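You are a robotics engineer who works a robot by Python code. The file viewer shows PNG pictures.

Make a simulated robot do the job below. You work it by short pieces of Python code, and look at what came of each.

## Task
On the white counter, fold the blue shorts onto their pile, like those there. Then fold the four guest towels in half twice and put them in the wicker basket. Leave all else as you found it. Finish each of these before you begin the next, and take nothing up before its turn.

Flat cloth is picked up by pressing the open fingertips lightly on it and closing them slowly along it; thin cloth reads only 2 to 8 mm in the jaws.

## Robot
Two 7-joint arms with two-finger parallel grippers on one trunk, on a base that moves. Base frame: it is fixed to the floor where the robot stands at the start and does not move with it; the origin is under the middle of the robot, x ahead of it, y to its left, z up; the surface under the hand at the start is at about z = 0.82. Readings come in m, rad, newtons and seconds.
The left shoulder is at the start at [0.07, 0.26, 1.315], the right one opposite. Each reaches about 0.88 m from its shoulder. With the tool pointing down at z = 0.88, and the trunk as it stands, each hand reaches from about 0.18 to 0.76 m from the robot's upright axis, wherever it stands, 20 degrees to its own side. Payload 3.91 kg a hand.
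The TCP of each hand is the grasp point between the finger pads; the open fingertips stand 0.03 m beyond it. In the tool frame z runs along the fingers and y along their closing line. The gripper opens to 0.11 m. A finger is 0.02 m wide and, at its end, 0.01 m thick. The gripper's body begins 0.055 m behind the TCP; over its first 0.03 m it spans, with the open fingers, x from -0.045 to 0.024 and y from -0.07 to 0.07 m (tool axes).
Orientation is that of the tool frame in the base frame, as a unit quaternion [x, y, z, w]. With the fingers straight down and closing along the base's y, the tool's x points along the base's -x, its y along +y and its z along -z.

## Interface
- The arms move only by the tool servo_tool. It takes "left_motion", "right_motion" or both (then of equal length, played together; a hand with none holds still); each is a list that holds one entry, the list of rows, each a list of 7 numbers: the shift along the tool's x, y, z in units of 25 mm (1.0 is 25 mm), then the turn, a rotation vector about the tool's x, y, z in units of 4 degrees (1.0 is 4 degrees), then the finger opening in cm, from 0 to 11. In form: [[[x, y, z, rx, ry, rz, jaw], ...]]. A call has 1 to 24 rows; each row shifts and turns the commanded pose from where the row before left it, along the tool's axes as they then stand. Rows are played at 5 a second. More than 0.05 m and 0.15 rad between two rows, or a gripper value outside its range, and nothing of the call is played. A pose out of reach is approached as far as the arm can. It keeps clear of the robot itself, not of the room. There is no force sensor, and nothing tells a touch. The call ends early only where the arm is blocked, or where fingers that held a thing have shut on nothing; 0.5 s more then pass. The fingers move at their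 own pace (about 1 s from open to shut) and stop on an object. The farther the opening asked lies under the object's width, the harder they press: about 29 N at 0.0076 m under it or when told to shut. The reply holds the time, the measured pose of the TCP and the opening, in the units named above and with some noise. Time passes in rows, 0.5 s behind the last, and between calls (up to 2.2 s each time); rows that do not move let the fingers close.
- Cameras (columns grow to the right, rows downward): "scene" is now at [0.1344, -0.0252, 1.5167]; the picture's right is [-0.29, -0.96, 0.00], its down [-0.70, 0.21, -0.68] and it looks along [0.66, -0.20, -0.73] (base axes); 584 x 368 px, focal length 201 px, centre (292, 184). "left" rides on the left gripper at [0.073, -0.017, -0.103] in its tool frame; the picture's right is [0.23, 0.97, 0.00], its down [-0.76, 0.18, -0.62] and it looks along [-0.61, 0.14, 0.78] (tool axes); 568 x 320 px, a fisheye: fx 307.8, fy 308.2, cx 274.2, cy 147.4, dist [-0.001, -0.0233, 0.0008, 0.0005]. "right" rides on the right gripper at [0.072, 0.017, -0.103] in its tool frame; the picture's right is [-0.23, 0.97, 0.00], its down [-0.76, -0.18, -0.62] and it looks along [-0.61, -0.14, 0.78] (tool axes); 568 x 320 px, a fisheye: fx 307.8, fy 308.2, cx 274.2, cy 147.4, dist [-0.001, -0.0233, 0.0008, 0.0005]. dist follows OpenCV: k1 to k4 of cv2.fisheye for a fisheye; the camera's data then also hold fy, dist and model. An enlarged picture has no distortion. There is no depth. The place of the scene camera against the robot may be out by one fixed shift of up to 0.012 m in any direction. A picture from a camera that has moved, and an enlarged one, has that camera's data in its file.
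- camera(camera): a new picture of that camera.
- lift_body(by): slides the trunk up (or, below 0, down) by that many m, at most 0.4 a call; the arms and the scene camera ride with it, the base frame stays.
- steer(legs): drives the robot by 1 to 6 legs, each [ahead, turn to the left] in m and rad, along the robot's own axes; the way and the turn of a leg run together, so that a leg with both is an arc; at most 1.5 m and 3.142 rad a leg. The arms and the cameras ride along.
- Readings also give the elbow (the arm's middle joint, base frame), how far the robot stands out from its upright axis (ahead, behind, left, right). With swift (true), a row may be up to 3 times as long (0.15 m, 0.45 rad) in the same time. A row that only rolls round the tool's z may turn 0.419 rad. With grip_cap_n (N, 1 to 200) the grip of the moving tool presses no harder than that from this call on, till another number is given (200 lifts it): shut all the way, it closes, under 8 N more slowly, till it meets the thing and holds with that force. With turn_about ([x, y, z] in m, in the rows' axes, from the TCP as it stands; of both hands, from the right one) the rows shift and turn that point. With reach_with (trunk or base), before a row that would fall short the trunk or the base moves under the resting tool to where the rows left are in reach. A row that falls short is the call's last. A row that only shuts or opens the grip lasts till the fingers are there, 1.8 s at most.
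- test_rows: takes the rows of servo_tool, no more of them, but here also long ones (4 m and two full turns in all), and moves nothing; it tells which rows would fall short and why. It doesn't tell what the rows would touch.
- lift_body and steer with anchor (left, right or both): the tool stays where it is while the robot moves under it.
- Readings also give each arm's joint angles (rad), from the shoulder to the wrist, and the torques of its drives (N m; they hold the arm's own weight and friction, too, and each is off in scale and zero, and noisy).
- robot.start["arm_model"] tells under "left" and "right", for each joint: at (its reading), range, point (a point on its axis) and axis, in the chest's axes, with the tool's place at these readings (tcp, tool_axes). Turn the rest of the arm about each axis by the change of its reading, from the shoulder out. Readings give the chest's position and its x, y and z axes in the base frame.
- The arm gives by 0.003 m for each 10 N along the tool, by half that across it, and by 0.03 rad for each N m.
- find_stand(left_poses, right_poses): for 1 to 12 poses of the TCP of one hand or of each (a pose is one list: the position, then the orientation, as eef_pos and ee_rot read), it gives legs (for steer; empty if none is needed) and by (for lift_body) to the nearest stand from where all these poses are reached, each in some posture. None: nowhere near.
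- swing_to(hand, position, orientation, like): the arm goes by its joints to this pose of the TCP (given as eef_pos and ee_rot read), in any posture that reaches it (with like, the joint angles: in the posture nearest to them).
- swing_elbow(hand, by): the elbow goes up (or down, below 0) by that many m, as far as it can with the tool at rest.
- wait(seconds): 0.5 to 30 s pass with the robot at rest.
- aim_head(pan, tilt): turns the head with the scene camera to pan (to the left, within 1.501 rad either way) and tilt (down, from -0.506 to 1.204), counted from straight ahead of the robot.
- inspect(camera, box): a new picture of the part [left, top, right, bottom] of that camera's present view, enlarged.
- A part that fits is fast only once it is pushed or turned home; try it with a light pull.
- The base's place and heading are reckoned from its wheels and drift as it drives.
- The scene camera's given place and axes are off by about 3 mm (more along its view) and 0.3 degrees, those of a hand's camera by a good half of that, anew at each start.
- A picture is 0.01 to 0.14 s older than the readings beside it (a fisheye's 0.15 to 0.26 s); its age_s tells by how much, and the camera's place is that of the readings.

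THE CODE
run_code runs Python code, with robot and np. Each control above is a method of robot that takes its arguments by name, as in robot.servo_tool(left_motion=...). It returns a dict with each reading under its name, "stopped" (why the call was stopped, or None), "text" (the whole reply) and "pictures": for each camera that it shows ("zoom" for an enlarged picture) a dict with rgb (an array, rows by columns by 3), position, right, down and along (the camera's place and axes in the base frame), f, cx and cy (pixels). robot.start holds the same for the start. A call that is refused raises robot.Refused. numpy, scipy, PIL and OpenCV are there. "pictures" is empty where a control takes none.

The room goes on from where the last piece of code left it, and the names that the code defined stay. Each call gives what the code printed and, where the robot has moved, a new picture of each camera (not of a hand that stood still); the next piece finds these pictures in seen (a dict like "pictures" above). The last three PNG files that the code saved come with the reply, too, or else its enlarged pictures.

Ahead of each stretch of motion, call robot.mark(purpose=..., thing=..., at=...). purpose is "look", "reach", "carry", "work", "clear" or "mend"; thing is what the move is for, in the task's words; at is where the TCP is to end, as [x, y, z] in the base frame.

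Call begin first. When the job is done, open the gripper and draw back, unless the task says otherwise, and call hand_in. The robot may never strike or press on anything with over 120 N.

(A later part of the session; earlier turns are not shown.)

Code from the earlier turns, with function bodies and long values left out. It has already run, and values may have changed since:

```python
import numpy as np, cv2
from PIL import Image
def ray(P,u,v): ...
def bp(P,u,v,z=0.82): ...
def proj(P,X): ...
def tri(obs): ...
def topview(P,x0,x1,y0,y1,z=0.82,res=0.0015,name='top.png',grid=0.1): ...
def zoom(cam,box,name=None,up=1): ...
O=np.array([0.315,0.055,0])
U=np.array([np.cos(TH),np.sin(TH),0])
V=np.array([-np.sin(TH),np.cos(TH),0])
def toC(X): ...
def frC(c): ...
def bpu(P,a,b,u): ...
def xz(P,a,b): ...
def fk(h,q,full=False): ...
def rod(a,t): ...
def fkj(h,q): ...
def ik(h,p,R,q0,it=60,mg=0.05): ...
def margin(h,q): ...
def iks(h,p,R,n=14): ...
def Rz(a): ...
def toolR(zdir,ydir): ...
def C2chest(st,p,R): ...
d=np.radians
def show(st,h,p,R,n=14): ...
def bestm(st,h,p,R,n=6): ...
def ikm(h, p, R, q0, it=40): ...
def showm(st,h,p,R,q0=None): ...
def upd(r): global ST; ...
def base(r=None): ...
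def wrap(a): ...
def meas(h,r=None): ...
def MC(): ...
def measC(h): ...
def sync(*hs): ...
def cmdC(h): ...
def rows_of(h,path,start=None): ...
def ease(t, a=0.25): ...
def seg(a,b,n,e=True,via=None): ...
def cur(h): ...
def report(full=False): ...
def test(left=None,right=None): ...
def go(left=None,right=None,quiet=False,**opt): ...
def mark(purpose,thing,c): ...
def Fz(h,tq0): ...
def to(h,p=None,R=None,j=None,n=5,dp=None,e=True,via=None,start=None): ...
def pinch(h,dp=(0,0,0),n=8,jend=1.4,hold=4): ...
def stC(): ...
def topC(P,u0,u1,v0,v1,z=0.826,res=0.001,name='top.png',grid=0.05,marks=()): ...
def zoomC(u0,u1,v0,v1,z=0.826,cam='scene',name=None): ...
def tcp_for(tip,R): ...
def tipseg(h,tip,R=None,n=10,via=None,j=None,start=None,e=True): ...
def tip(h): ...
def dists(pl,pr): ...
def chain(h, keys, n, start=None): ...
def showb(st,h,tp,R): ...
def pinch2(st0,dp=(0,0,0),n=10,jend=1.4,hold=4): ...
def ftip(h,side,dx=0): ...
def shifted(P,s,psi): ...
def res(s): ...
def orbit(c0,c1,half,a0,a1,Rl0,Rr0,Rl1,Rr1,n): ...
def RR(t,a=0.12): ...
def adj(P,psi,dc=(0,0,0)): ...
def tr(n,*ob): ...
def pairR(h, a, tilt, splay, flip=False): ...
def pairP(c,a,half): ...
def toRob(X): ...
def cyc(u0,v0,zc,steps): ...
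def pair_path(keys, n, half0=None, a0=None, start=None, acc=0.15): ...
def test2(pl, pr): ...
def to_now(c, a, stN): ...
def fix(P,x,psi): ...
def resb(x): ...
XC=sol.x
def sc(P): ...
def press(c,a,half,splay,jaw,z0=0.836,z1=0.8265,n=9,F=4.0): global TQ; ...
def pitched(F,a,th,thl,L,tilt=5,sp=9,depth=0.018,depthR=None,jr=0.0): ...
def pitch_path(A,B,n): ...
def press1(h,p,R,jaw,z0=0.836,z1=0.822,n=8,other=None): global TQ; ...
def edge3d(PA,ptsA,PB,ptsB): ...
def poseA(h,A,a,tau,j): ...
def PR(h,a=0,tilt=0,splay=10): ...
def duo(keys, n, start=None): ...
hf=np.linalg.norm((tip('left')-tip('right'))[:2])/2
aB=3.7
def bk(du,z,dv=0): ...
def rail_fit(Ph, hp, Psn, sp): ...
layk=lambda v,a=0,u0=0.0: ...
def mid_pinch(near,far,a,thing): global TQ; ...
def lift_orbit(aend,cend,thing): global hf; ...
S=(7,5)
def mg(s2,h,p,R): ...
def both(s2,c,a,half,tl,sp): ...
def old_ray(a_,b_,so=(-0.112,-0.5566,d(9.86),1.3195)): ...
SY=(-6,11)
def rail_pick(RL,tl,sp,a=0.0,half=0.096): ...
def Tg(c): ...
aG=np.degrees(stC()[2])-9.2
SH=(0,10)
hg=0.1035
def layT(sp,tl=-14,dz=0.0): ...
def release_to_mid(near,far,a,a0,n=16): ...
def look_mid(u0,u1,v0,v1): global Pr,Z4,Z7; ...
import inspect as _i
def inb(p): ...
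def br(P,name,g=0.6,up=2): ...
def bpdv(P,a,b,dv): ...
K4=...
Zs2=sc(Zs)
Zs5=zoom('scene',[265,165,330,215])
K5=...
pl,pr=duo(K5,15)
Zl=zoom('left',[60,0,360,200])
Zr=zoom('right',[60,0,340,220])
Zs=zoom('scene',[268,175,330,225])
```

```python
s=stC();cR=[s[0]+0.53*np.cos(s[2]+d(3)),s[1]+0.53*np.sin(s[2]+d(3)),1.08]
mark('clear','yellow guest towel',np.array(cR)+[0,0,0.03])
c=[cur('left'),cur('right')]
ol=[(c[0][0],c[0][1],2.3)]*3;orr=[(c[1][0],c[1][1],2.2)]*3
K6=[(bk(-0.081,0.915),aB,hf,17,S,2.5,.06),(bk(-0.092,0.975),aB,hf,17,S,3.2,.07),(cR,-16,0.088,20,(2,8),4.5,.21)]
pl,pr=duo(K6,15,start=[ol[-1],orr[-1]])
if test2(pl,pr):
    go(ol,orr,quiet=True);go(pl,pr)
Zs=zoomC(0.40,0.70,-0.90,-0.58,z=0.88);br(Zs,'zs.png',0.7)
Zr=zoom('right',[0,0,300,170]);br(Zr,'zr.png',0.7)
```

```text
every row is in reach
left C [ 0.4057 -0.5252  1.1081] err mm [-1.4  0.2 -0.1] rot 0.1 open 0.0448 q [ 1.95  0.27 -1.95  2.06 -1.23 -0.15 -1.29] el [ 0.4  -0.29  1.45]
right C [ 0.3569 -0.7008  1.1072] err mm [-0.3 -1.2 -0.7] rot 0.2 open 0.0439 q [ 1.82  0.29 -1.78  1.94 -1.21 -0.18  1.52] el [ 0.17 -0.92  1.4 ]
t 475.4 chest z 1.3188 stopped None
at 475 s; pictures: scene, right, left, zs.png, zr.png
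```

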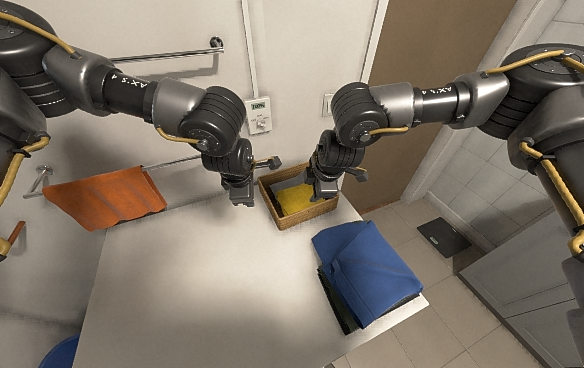

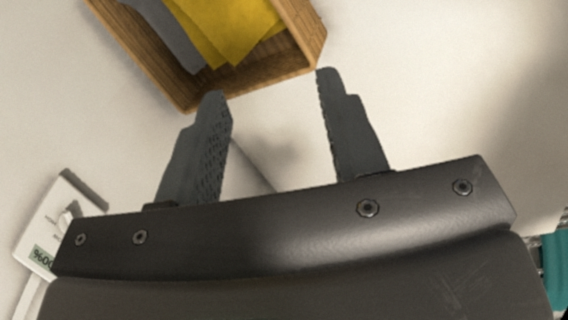

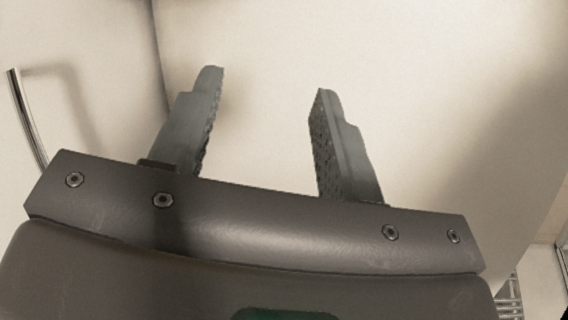

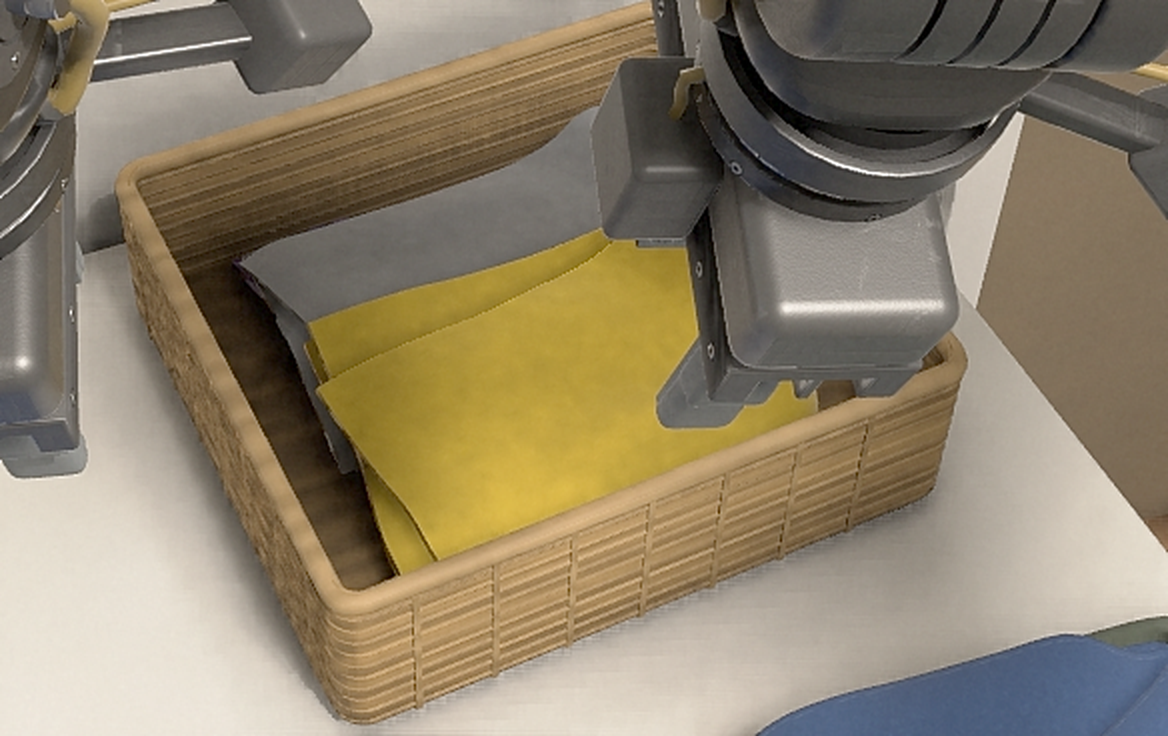

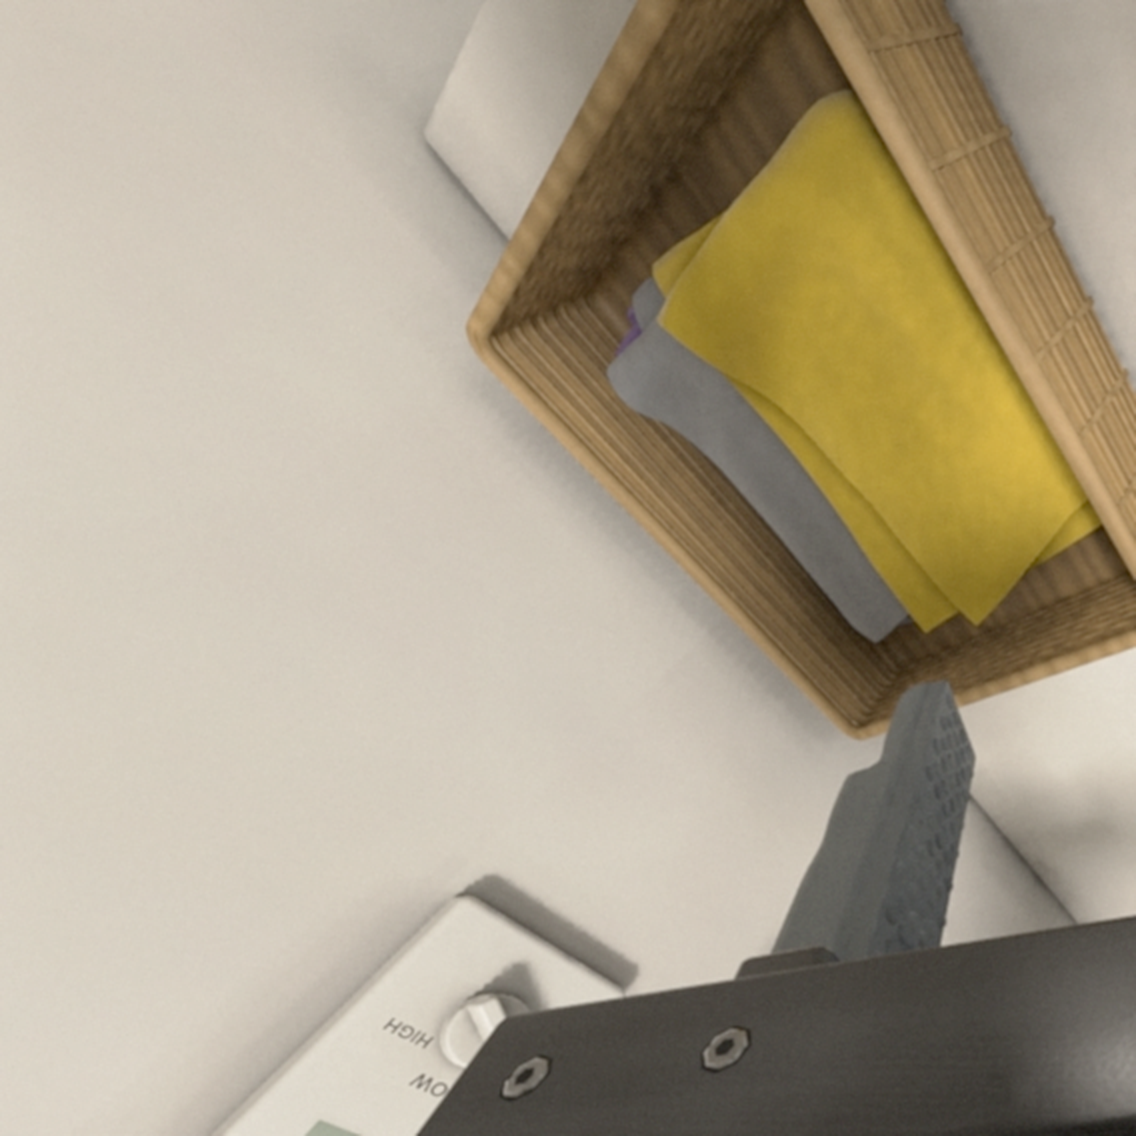

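```python
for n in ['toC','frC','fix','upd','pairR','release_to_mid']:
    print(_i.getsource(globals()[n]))
print(O,U,V,XC,SY,SH,hg,aG)
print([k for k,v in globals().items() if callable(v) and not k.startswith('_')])
Zo=zoom('scene',[30,150,180,245],'zo.png',2)
Zo2=sc(Zo)
s=stC();s2=(s[0],s[1],d(17.6),1.32)
for tl in (24,28):
    zx=np.array([np.sin(d(tl)),0,-np.cos(d(tl))]);RL=np.array([0.606,-0.145,1.119])
    for c in (RL-0.05*zx,RL+0.004*zx):
        P2=pairP(c,0,0.096)
        for i,h in enumerate(('left','right')):
            R=PR(h,0,tl,SY[i]);print(tl,h,showm(s2,h,P2[i]-0.03*R[:,2],R))
```

```text
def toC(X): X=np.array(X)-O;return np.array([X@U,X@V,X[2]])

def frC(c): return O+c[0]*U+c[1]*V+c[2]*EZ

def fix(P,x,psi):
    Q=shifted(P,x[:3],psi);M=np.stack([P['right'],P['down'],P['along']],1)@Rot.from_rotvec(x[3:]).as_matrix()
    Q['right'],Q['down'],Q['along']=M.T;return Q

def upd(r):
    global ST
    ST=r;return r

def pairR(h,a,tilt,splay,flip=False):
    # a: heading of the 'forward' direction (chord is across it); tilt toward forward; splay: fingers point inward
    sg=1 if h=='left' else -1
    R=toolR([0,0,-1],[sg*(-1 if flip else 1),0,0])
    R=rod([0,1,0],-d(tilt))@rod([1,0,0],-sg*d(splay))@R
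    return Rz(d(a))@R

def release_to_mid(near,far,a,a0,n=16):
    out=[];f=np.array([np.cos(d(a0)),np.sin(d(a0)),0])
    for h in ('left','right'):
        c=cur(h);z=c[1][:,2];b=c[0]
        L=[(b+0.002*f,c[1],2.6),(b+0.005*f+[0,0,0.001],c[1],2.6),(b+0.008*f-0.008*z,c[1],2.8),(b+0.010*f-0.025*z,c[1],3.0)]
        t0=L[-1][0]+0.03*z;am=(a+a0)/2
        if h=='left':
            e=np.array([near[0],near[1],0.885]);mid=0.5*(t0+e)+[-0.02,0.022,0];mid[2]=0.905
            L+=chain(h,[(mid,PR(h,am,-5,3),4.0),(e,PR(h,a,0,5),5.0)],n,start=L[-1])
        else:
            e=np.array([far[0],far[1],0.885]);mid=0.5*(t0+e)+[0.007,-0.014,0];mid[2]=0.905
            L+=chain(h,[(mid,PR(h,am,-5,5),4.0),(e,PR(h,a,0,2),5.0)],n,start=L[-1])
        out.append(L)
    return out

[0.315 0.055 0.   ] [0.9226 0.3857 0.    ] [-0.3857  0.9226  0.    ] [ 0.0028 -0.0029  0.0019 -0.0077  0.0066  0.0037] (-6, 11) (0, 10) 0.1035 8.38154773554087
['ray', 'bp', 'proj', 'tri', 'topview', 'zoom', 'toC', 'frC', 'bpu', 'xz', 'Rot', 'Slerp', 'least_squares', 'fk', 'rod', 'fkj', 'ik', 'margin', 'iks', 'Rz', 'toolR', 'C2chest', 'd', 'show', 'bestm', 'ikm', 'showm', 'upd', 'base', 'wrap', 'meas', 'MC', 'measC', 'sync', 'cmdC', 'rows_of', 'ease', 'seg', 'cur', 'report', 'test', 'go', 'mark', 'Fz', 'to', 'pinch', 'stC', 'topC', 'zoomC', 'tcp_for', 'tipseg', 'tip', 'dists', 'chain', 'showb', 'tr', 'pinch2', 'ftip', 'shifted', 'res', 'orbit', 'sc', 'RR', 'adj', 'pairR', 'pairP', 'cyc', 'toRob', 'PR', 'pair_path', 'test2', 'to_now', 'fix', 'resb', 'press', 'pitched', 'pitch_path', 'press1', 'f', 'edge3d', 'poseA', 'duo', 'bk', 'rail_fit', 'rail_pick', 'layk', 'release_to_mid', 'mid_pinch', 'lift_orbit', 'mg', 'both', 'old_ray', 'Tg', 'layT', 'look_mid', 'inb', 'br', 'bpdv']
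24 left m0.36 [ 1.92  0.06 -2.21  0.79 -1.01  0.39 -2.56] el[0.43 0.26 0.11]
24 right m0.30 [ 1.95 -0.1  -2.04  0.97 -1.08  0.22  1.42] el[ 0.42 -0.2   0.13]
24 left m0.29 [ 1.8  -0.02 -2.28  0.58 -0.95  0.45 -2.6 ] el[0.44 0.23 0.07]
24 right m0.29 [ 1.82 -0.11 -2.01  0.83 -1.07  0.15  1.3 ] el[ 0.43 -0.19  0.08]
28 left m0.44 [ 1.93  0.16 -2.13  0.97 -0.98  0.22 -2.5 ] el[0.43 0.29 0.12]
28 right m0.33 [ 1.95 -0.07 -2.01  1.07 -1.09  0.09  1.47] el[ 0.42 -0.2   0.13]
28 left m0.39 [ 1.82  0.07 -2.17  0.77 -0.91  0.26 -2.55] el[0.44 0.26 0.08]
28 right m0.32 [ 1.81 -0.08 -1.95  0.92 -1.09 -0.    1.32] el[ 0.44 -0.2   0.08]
at 475 s; pictures: zo.png
```

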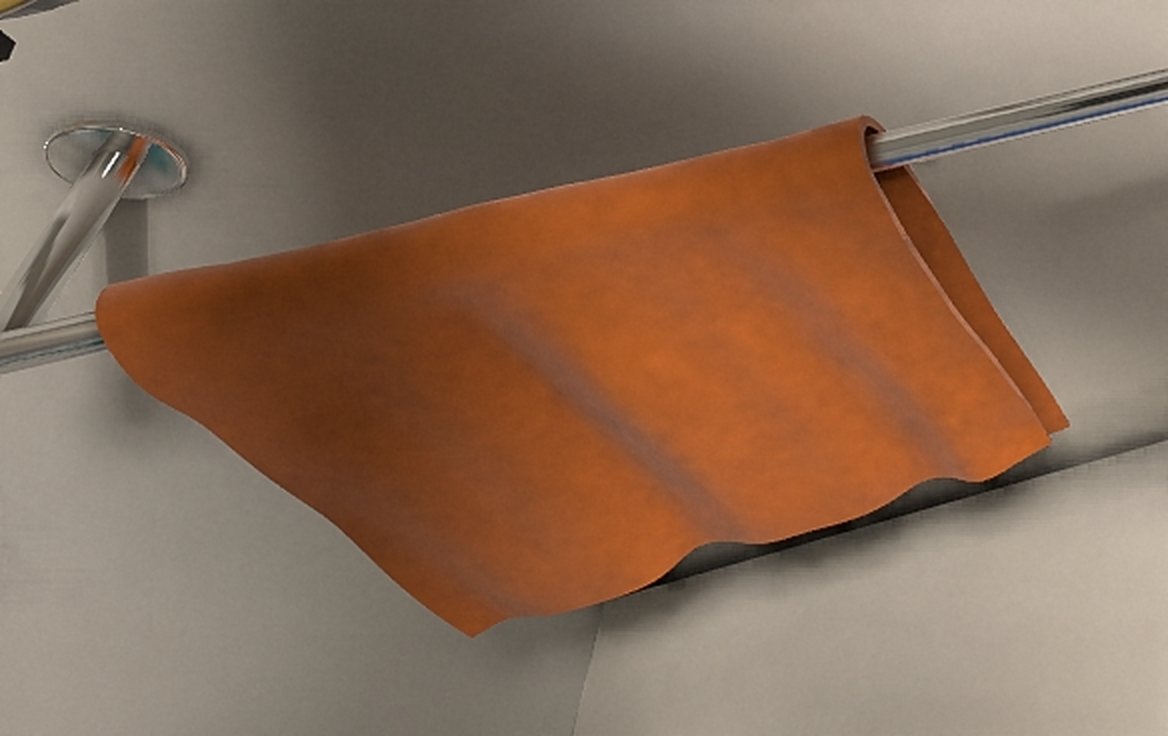

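```python
print('ends',bpu(Zo2,100/2,315/2,0.606),bpu(Zo2,872/2,145/2,0.606))
mark('reach','orange guest towel',[0.58,-0.145,1.19])
upd(robot.steer(legs=[[0,float(d(17.6)-stC()[2])]]));sync();print(stC(),np.degrees(stC()[2]));report()
P=robot.camera(camera='scene')['pictures']['scene'];br(P,'s.png',1.0)
```

```text
ends [ 0.606  -0.0132  1.1189] [ 0.606  -0.2524  1.1184]
(np.float64(-0.11015649220125881), np.float64(-0.44754408411453056), np.float64(0.31288658427945293), np.float64(1.3189)) 17.927080745476985
left C [ 0.339  -0.1815  1.1086] err mm [0. 0. 0.] rot 0.0 open 0.0448 q [ 1.95  0.27 -1.94  2.06 -1.23 -0.14 -1.29] el [ 0.19 -0.    1.45]
right C [ 0.412  -0.3476  1.1074] err mm [0. 0. 0.] rot 0.0 open 0.0439 q [ 1.82  0.29 -1.78  1.94 -1.21 -0.18  1.52] el [ 0.4  -0.64  1.4 ]
t 477.8 chest z 1.3189 stopped None
at 478 s; pictures: scene, right, left, s.png
```

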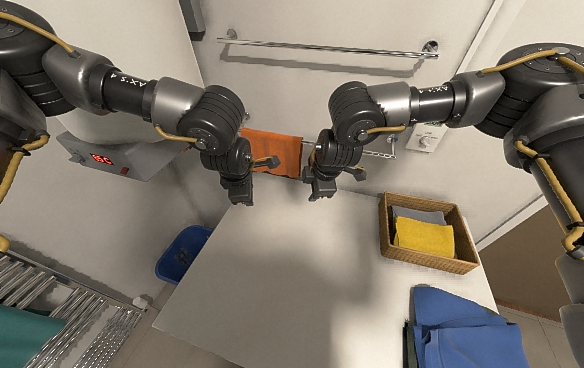

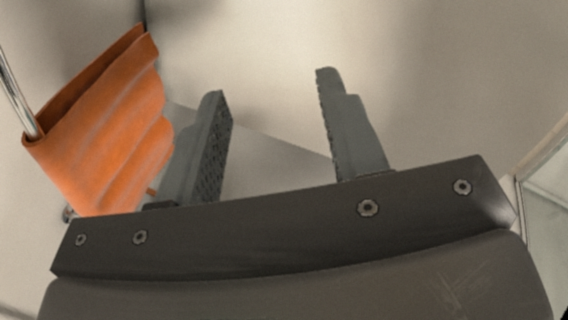

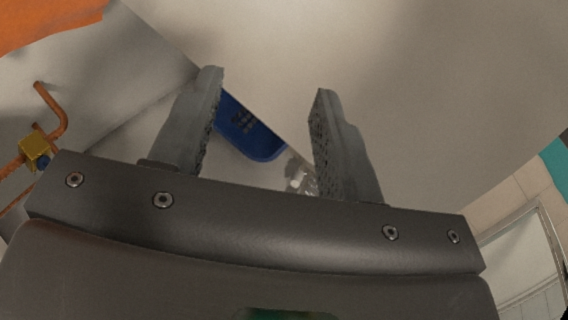

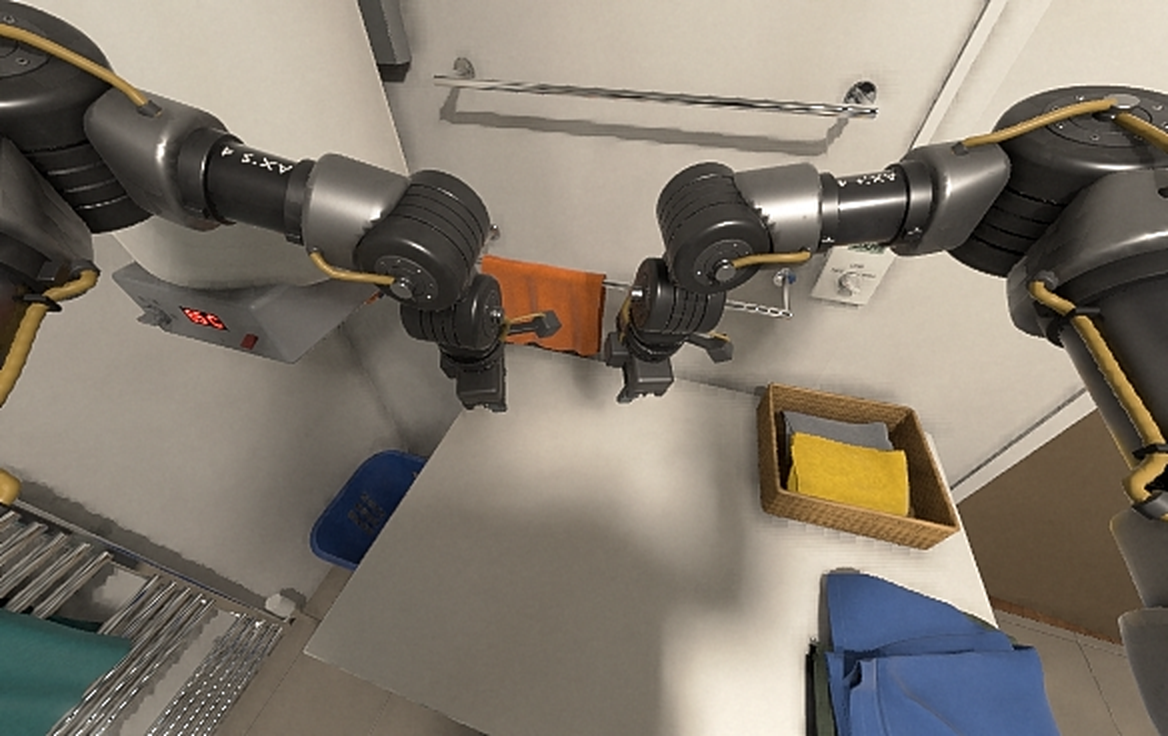

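```python
Zs=zoom('scene',[232,115,332,185],'zs.png',2);Zs2=sc(Zs)
Zr=zoom('right',[0,10,200,230],'zr.png',2)
Zb=zoom('scene',[370,180,490,280]);br(Zb,'zb.png',0.7)
```

```text
at 478 s; pictures: zs.png, zr.png, zb.png
```

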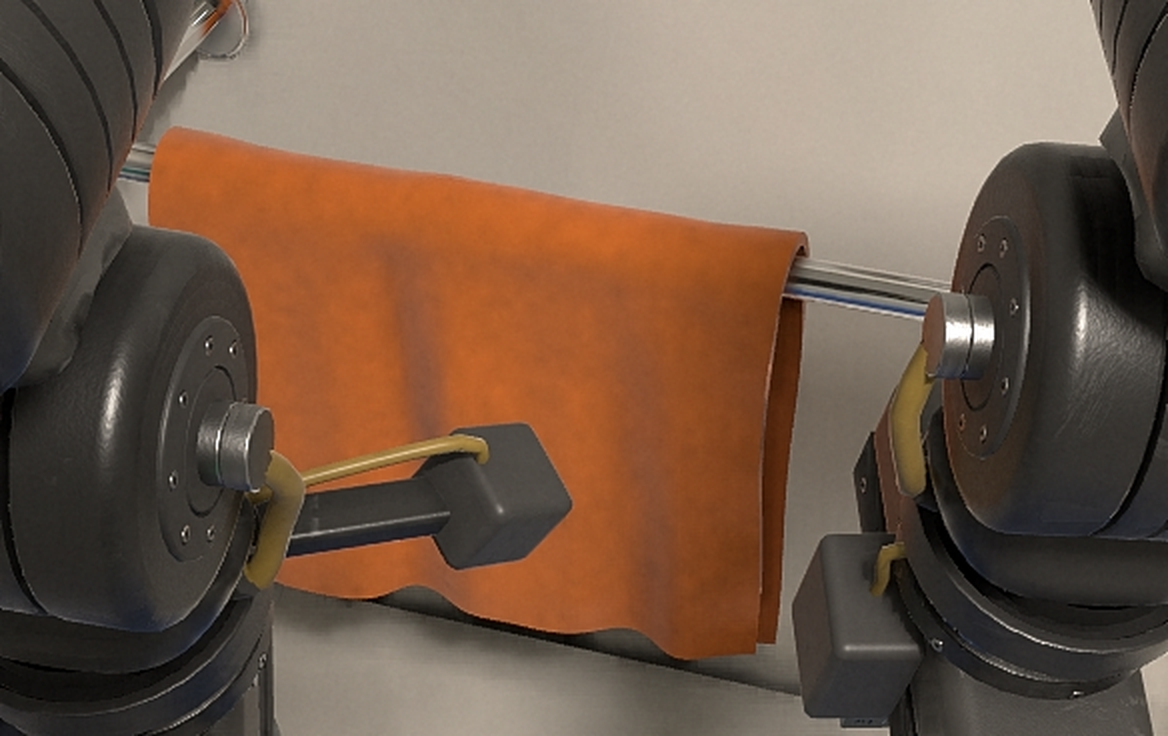

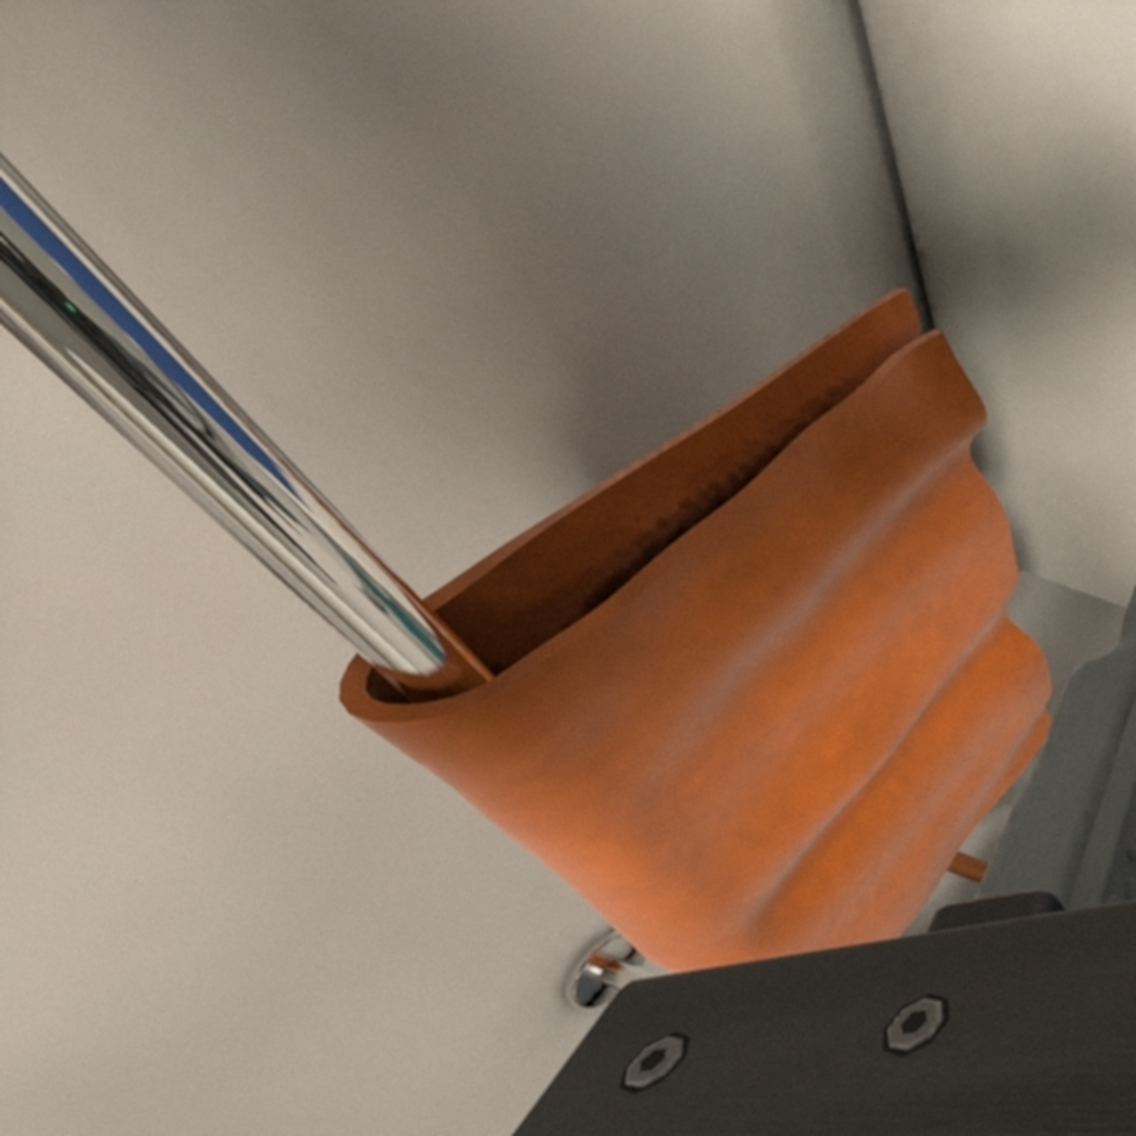

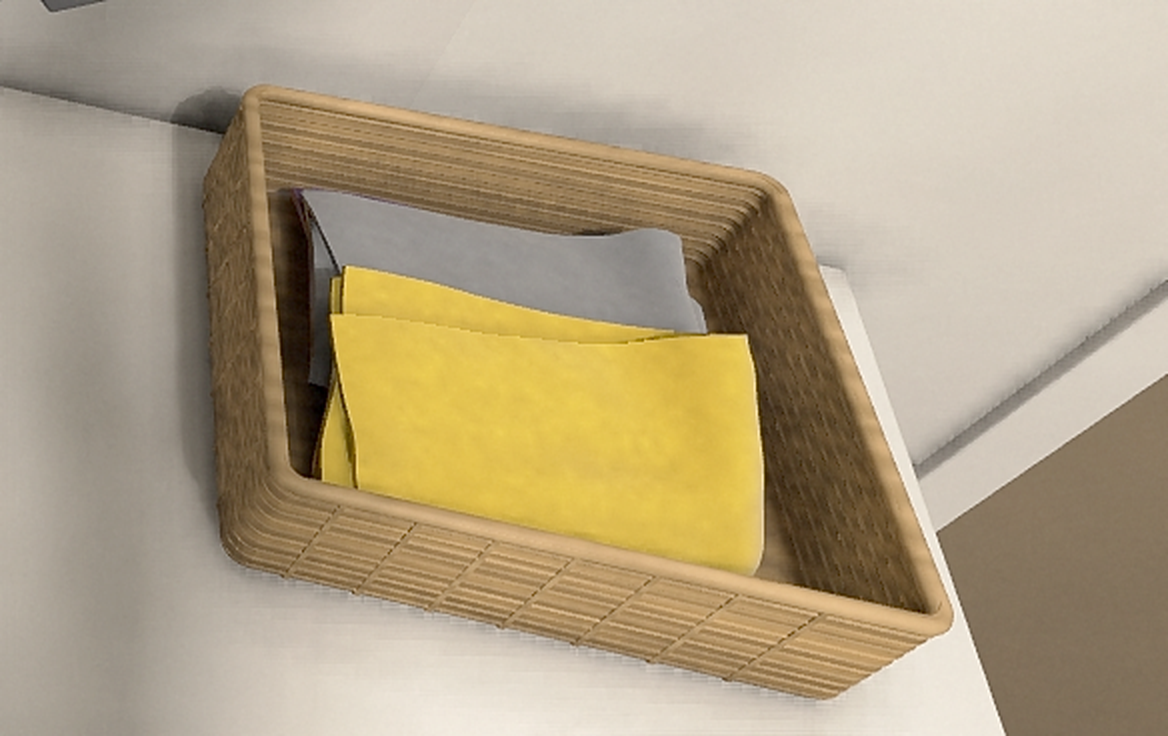

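```python
r1=rail_fit(Zr,[(0,240),(330,565)],Zs2,(800,278));r2=rail_fit(Zr,[(0,240),(330,565)],Zs2,(920,297));print('rail',r1,r2)
tr('front hem R',(Zs2,755,654),(Zr,938,331));tr('back hem R',(Zs2,776,643),(Zr,903,290));tr('top R',(Zs2,803,234),(Zr,342,692))
for u in (0.595,0.60,0.606): print(u,'L',bpu(Zs2,151/2,175/2,u),'Ltop',bpu(Zs2,176/2,128/2,u),'railL',bpu(Zs2,135/2,162/2,u),'railR',bpu(Zs2,860/2,287/2,u))
print(RL if 'RL' in globals() else '')
```

```text
rail [ 0.5988 -0.2657  1.1221] [ 0.6013 -0.3058  1.1214]
front hem R [ 0.5938 -0.2559  0.9528] [(0.0, -2.1), (2.5, -0.8)]
back hem R [ 0.6113 -0.2597  0.9437] [(0.1, -2.1), (2.6, -0.7)]
top R [ 0.6121 -0.2635  1.1314] [(1.1, -1.4), (4.2, -0.0)]
0.595 L [ 0.595  -0.0296  1.119 ] Ltop [ 0.595  -0.0434  1.14  ] railL [ 0.595  -0.0242  1.1232] railR [ 0.595  -0.2869  1.1255]
0.6 L [ 0.6    -0.0263  1.1154] Ltop [ 0.6    -0.0402  1.1366] railL [ 0.6    -0.0208  1.1197] railR [ 0.6    -0.2858  1.122 ]
0.606 L [ 0.606  -0.0223  1.1112] Ltop [ 0.606  -0.0364  1.1326] railL [ 0.606  -0.0168  1.1155] railR [ 0.606  -0.2846  1.1178]
[ 0.606 -0.145  1.119]
at 478 s; pictures: none, as the robot has not moved
```

```python
RL=np.array([0.600,-0.146,1.121]);tl=27;zx=np.array([np.sin(d(tl)),0,-np.cos(d(tl))])
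mark('reach','orange guest towel',RL-0.026*zx)
K=[([0.475,-0.205,1.158],11,0.092,24,(-2,10),4.5,.14),(RL-0.05*zx,0,0.096,tl,SY,4.5,.12)]
pl,pr=duo(K,13)
if test2(pl,pr): go(pl,pr)
Zs=zoom('scene',[222,95,332,175],'zs.png',2);Zs2=sc(Zs)
for c in ['left','right']:
    P=robot.camera(camera=c)['pictures'][c]
    im=Image.fromarray(P['rgb']);im.resize((im.width*2,im.height*2),Image.LANCZOS).save(c+'_n.png');globals()['P_'+c]=P
```

```text
every row is in reach
left C [ 0.5639 -0.0514  1.1919] err mm [ 0.2  1.7 -0.2] rot 0.1 open 0.0448 q [ 1.94  0.15 -2.12  0.96 -1.01  0.24 -2.51] el [ 0.21 -0.04  1.44]
right C [ 0.5634 -0.2462  1.1918] err mm [-0.5  1.5  0. ] rot 0.1 open 0.0439 q [ 1.91 -0.05 -1.88  1.06 -1.19  0.02  1.41] el [ 0.36 -0.52  1.44]
t 481.6 chest z 1.3186 stopped None
at 482 s; pictures: scene, right, left, zs.png, left_n.png, right_n.png
```

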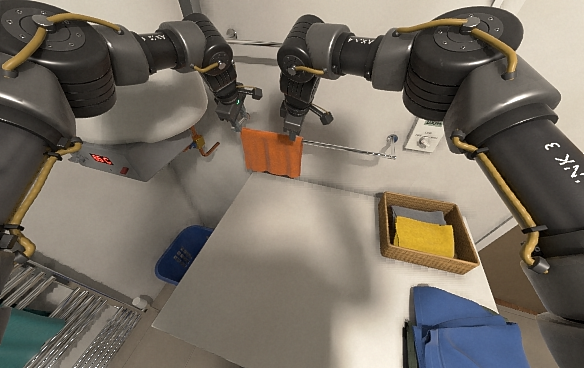

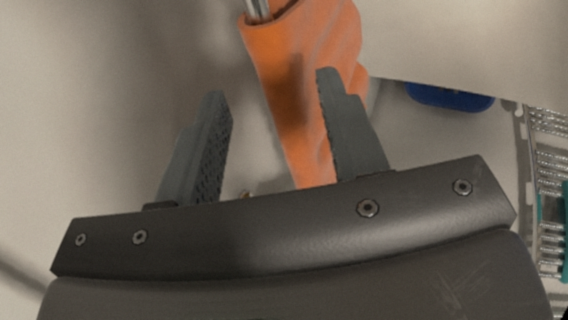

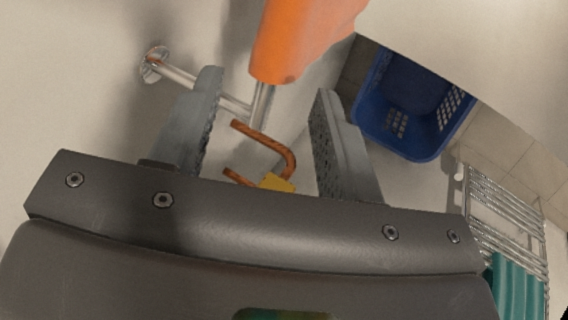

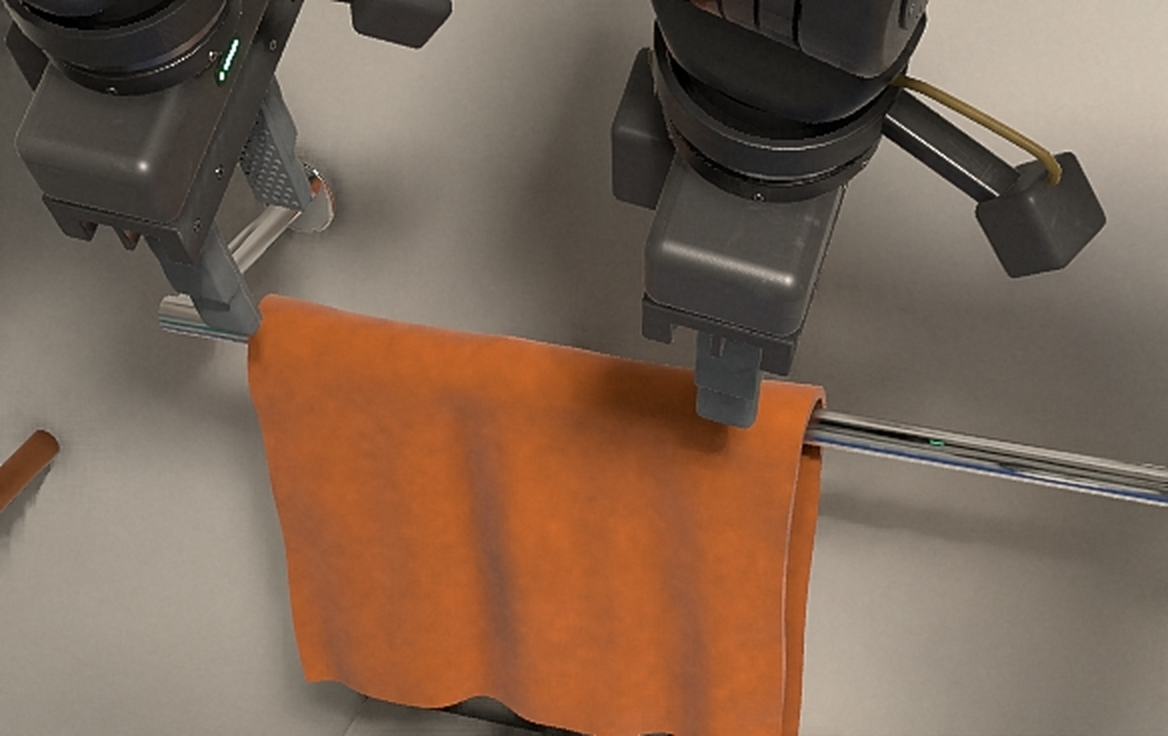

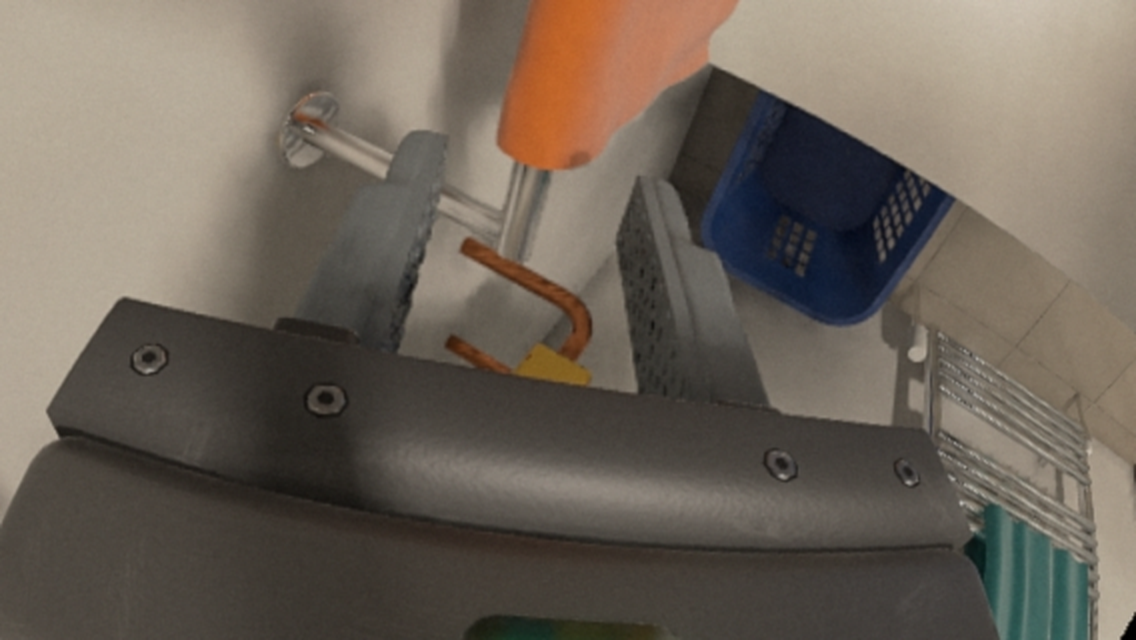

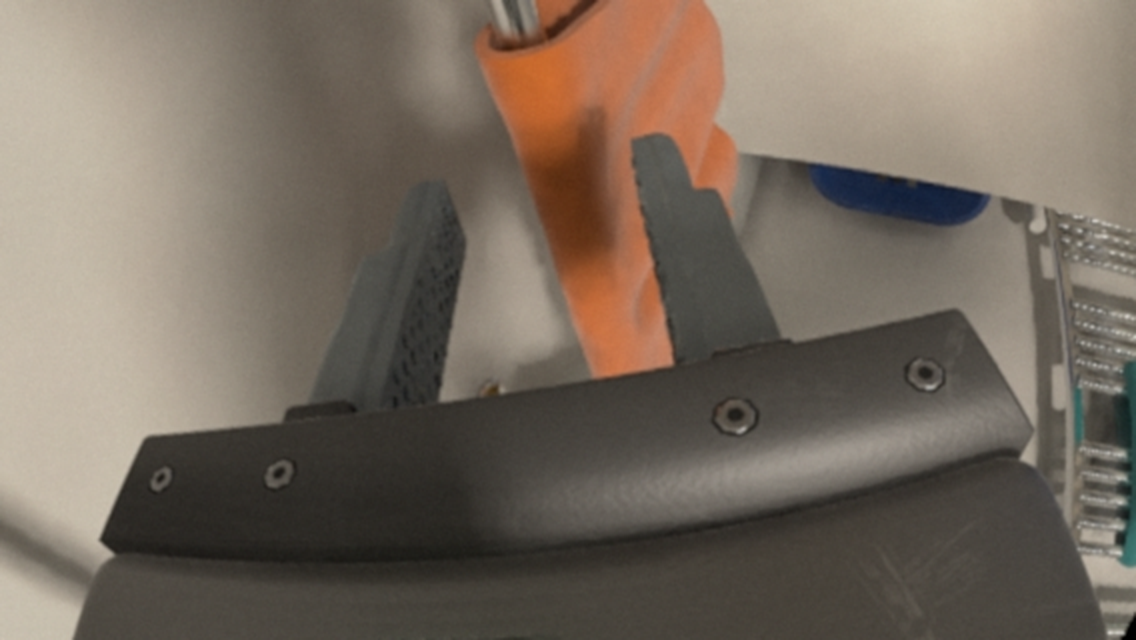

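```python
rL=rail_fit(P_left,[(533,172),(513,252)],Zs2,(165,314));print('rail L end',rL)
rL2=rail_fit(P_left,[(533,172),(513,252)],Zs2,(245,326));print('rail L',rL2)
rR=rail_fit(P_right,[(511,2),(521,38)],Zs2,(815,427));print('rail R',rR)
tr('rail end',(Zs2,162,314),(P_left,512,258))
tr('towel top L',(Zs2,262,300),(P_left,530,165))
tr('towel top R',(Zs2,818,392),(P_right,500,55))
print('edges',toC(bp(P_left,540/2,168/2,1.135)),toC(bp(P_right,505/2,56/2,1.135)))
# where the planned grasp line lies in the hand pictures
for P,vs,nm in ((P_left,(-0.1,-0.05,0.0,0.02),'l'),(P_right,(-0.28,-0.26,-0.24,-0.2),'r')):
    print(nm,np.round(2*proj(P,[frC([0.600,v,1.121]) for v in vs]),0).tolist())
```

```text
rail L end [0.6019 0.0145 1.1171]
rail L [ 0.6013 -0.0226  1.1187]
rail R [ 0.6036 -0.262   1.1181]
rail end [0.6005 0.0165 1.119 ] [(-2.1, -1.6), (1.2, -2.5)]
towel top L [ 0.5957 -0.0356  1.1365] [(-1.1, -0.5), (0.4, -1.5)]
towel top R [ 0.5997 -0.2636  1.1363] [(0.1, 0.1), (-0.0, 0.1)]
edges [ 0.5929 -0.0341  1.135 ] [ 0.5992 -0.2625  1.135 ]
l [[594.0, -51.0], [553.0, 100.0], [521.0, 222.0], [511.0, 263.0]]
r [[509.0, -21.0], [527.0, 39.0], [543.0, 95.0], [569.0, 190.0]]
at 482 s; pictures: none, as the robot has not moved
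```

```python
RL=np.array([0.6025,-0.148,1.1187])
mark('reach','orange guest towel',RL-0.026*zx)
rail_pick(RL,27,SY,a=0.5)
Zs=zoom('scene',[222,95,332,175],'zs.png',2);Zs2=sc(Zs)
for c in ['left','right']:
    P=robot.camera(camera=c)['pictures'][c]
    im=Image.fromarray(P['rgb']);im.resize((im.width*2,im.height*2),Image.LANCZOS).save(c+'_n.png');globals()['P_'+c]=P
```

```text
on rail 0.0199 0.0201
off rail 0.0063 0.0143 None
left C [ 0.5784 -0.0533  1.1646] err mm [ 0.2  2.  -0.3] rot 0.3 open 0.0051 q [ 1.88  0.1  -2.14  0.86 -0.97  0.26 -2.53] el [ 0.22 -0.05  1.42]
right C [ 0.5804 -0.2477  1.1651] err mm [0.3 2.2 0.6] rot 0.1 open 0.0108 q [ 1.86 -0.06 -1.93  1.   -1.12  0.03  1.36] el [ 0.37 -0.51  1.42]
t 489.5 chest z 1.3196 stopped None
at 490 s; pictures: scene, right, left, zs.png, left_n.png, right_n.png
```

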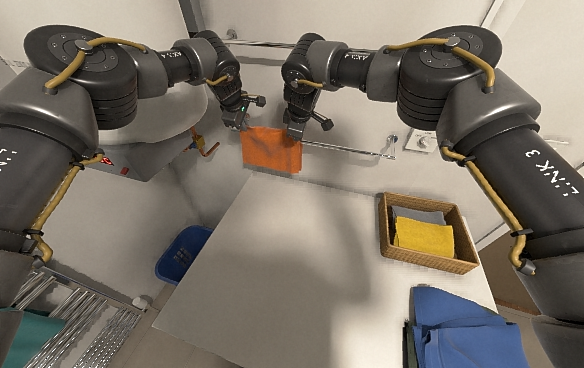

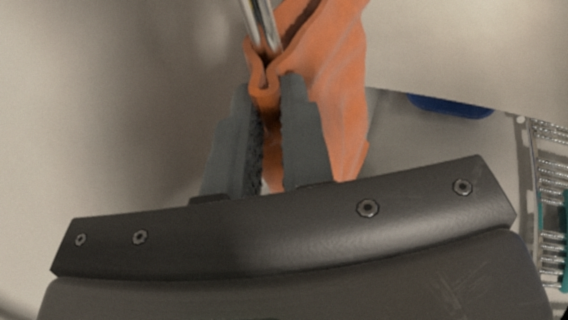

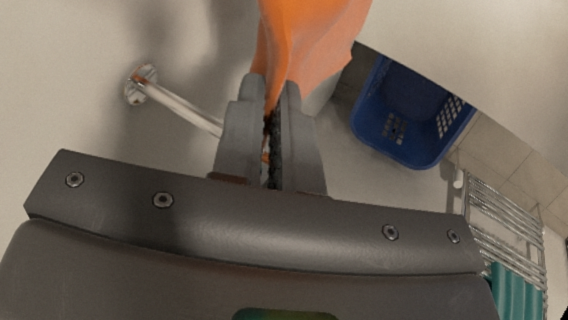

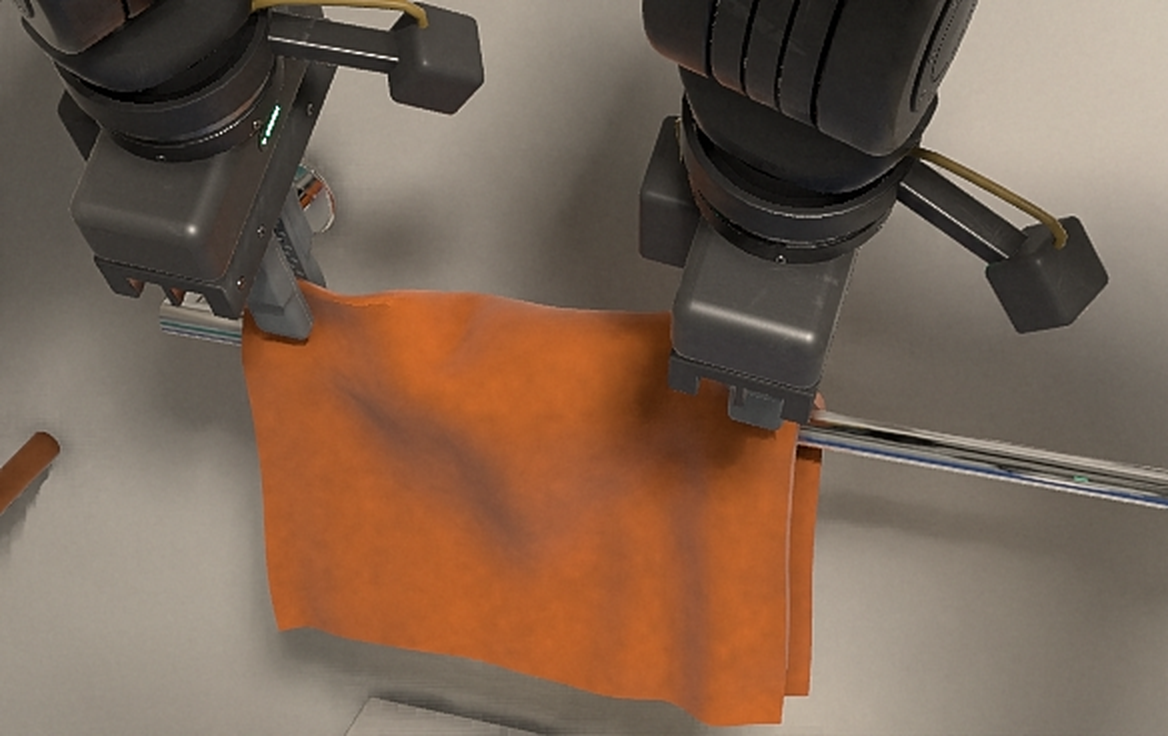

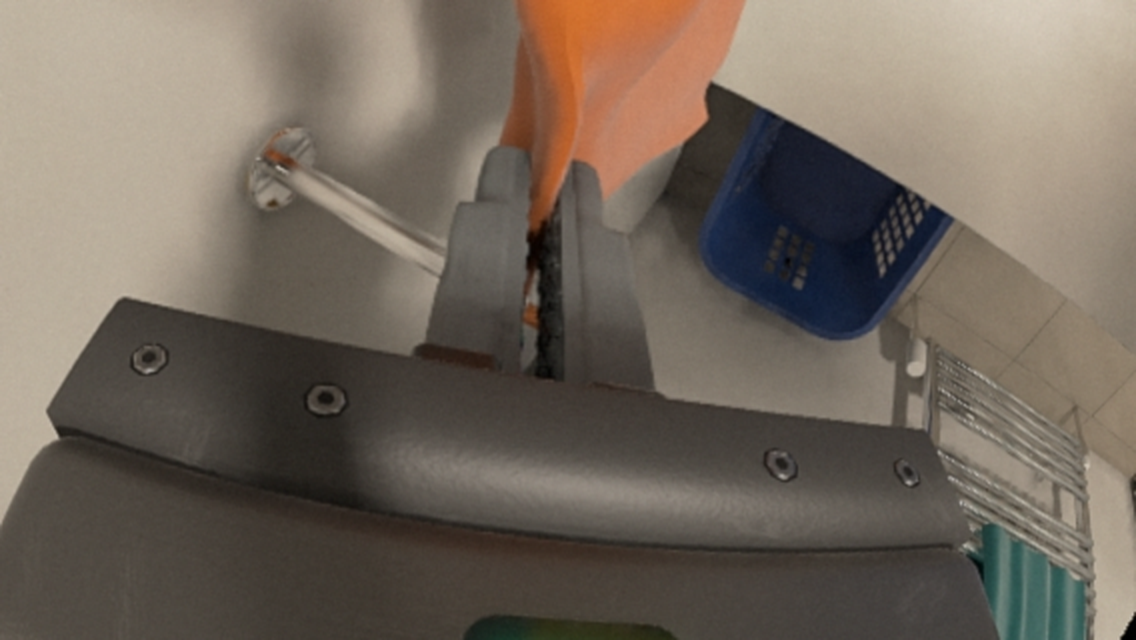

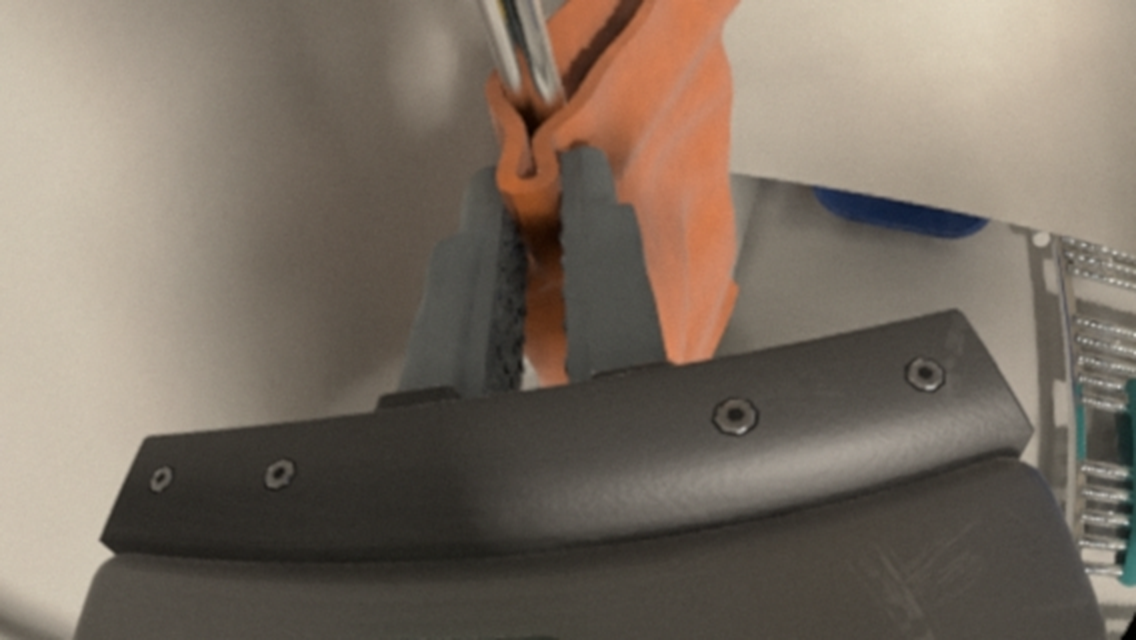

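```python
r=robot.camera(camera='right');print(r['text'][:600]);print({k:r[k] for k in r if 'opening' in k})
Zr=zoom('right',[220,20,330,130],'zr.png',2);Zl=zoom('left',[220,30,330,140],'zl.png',2)
```

```text
taken
{}
at 491 s; pictures: zr.png, zl.png
```

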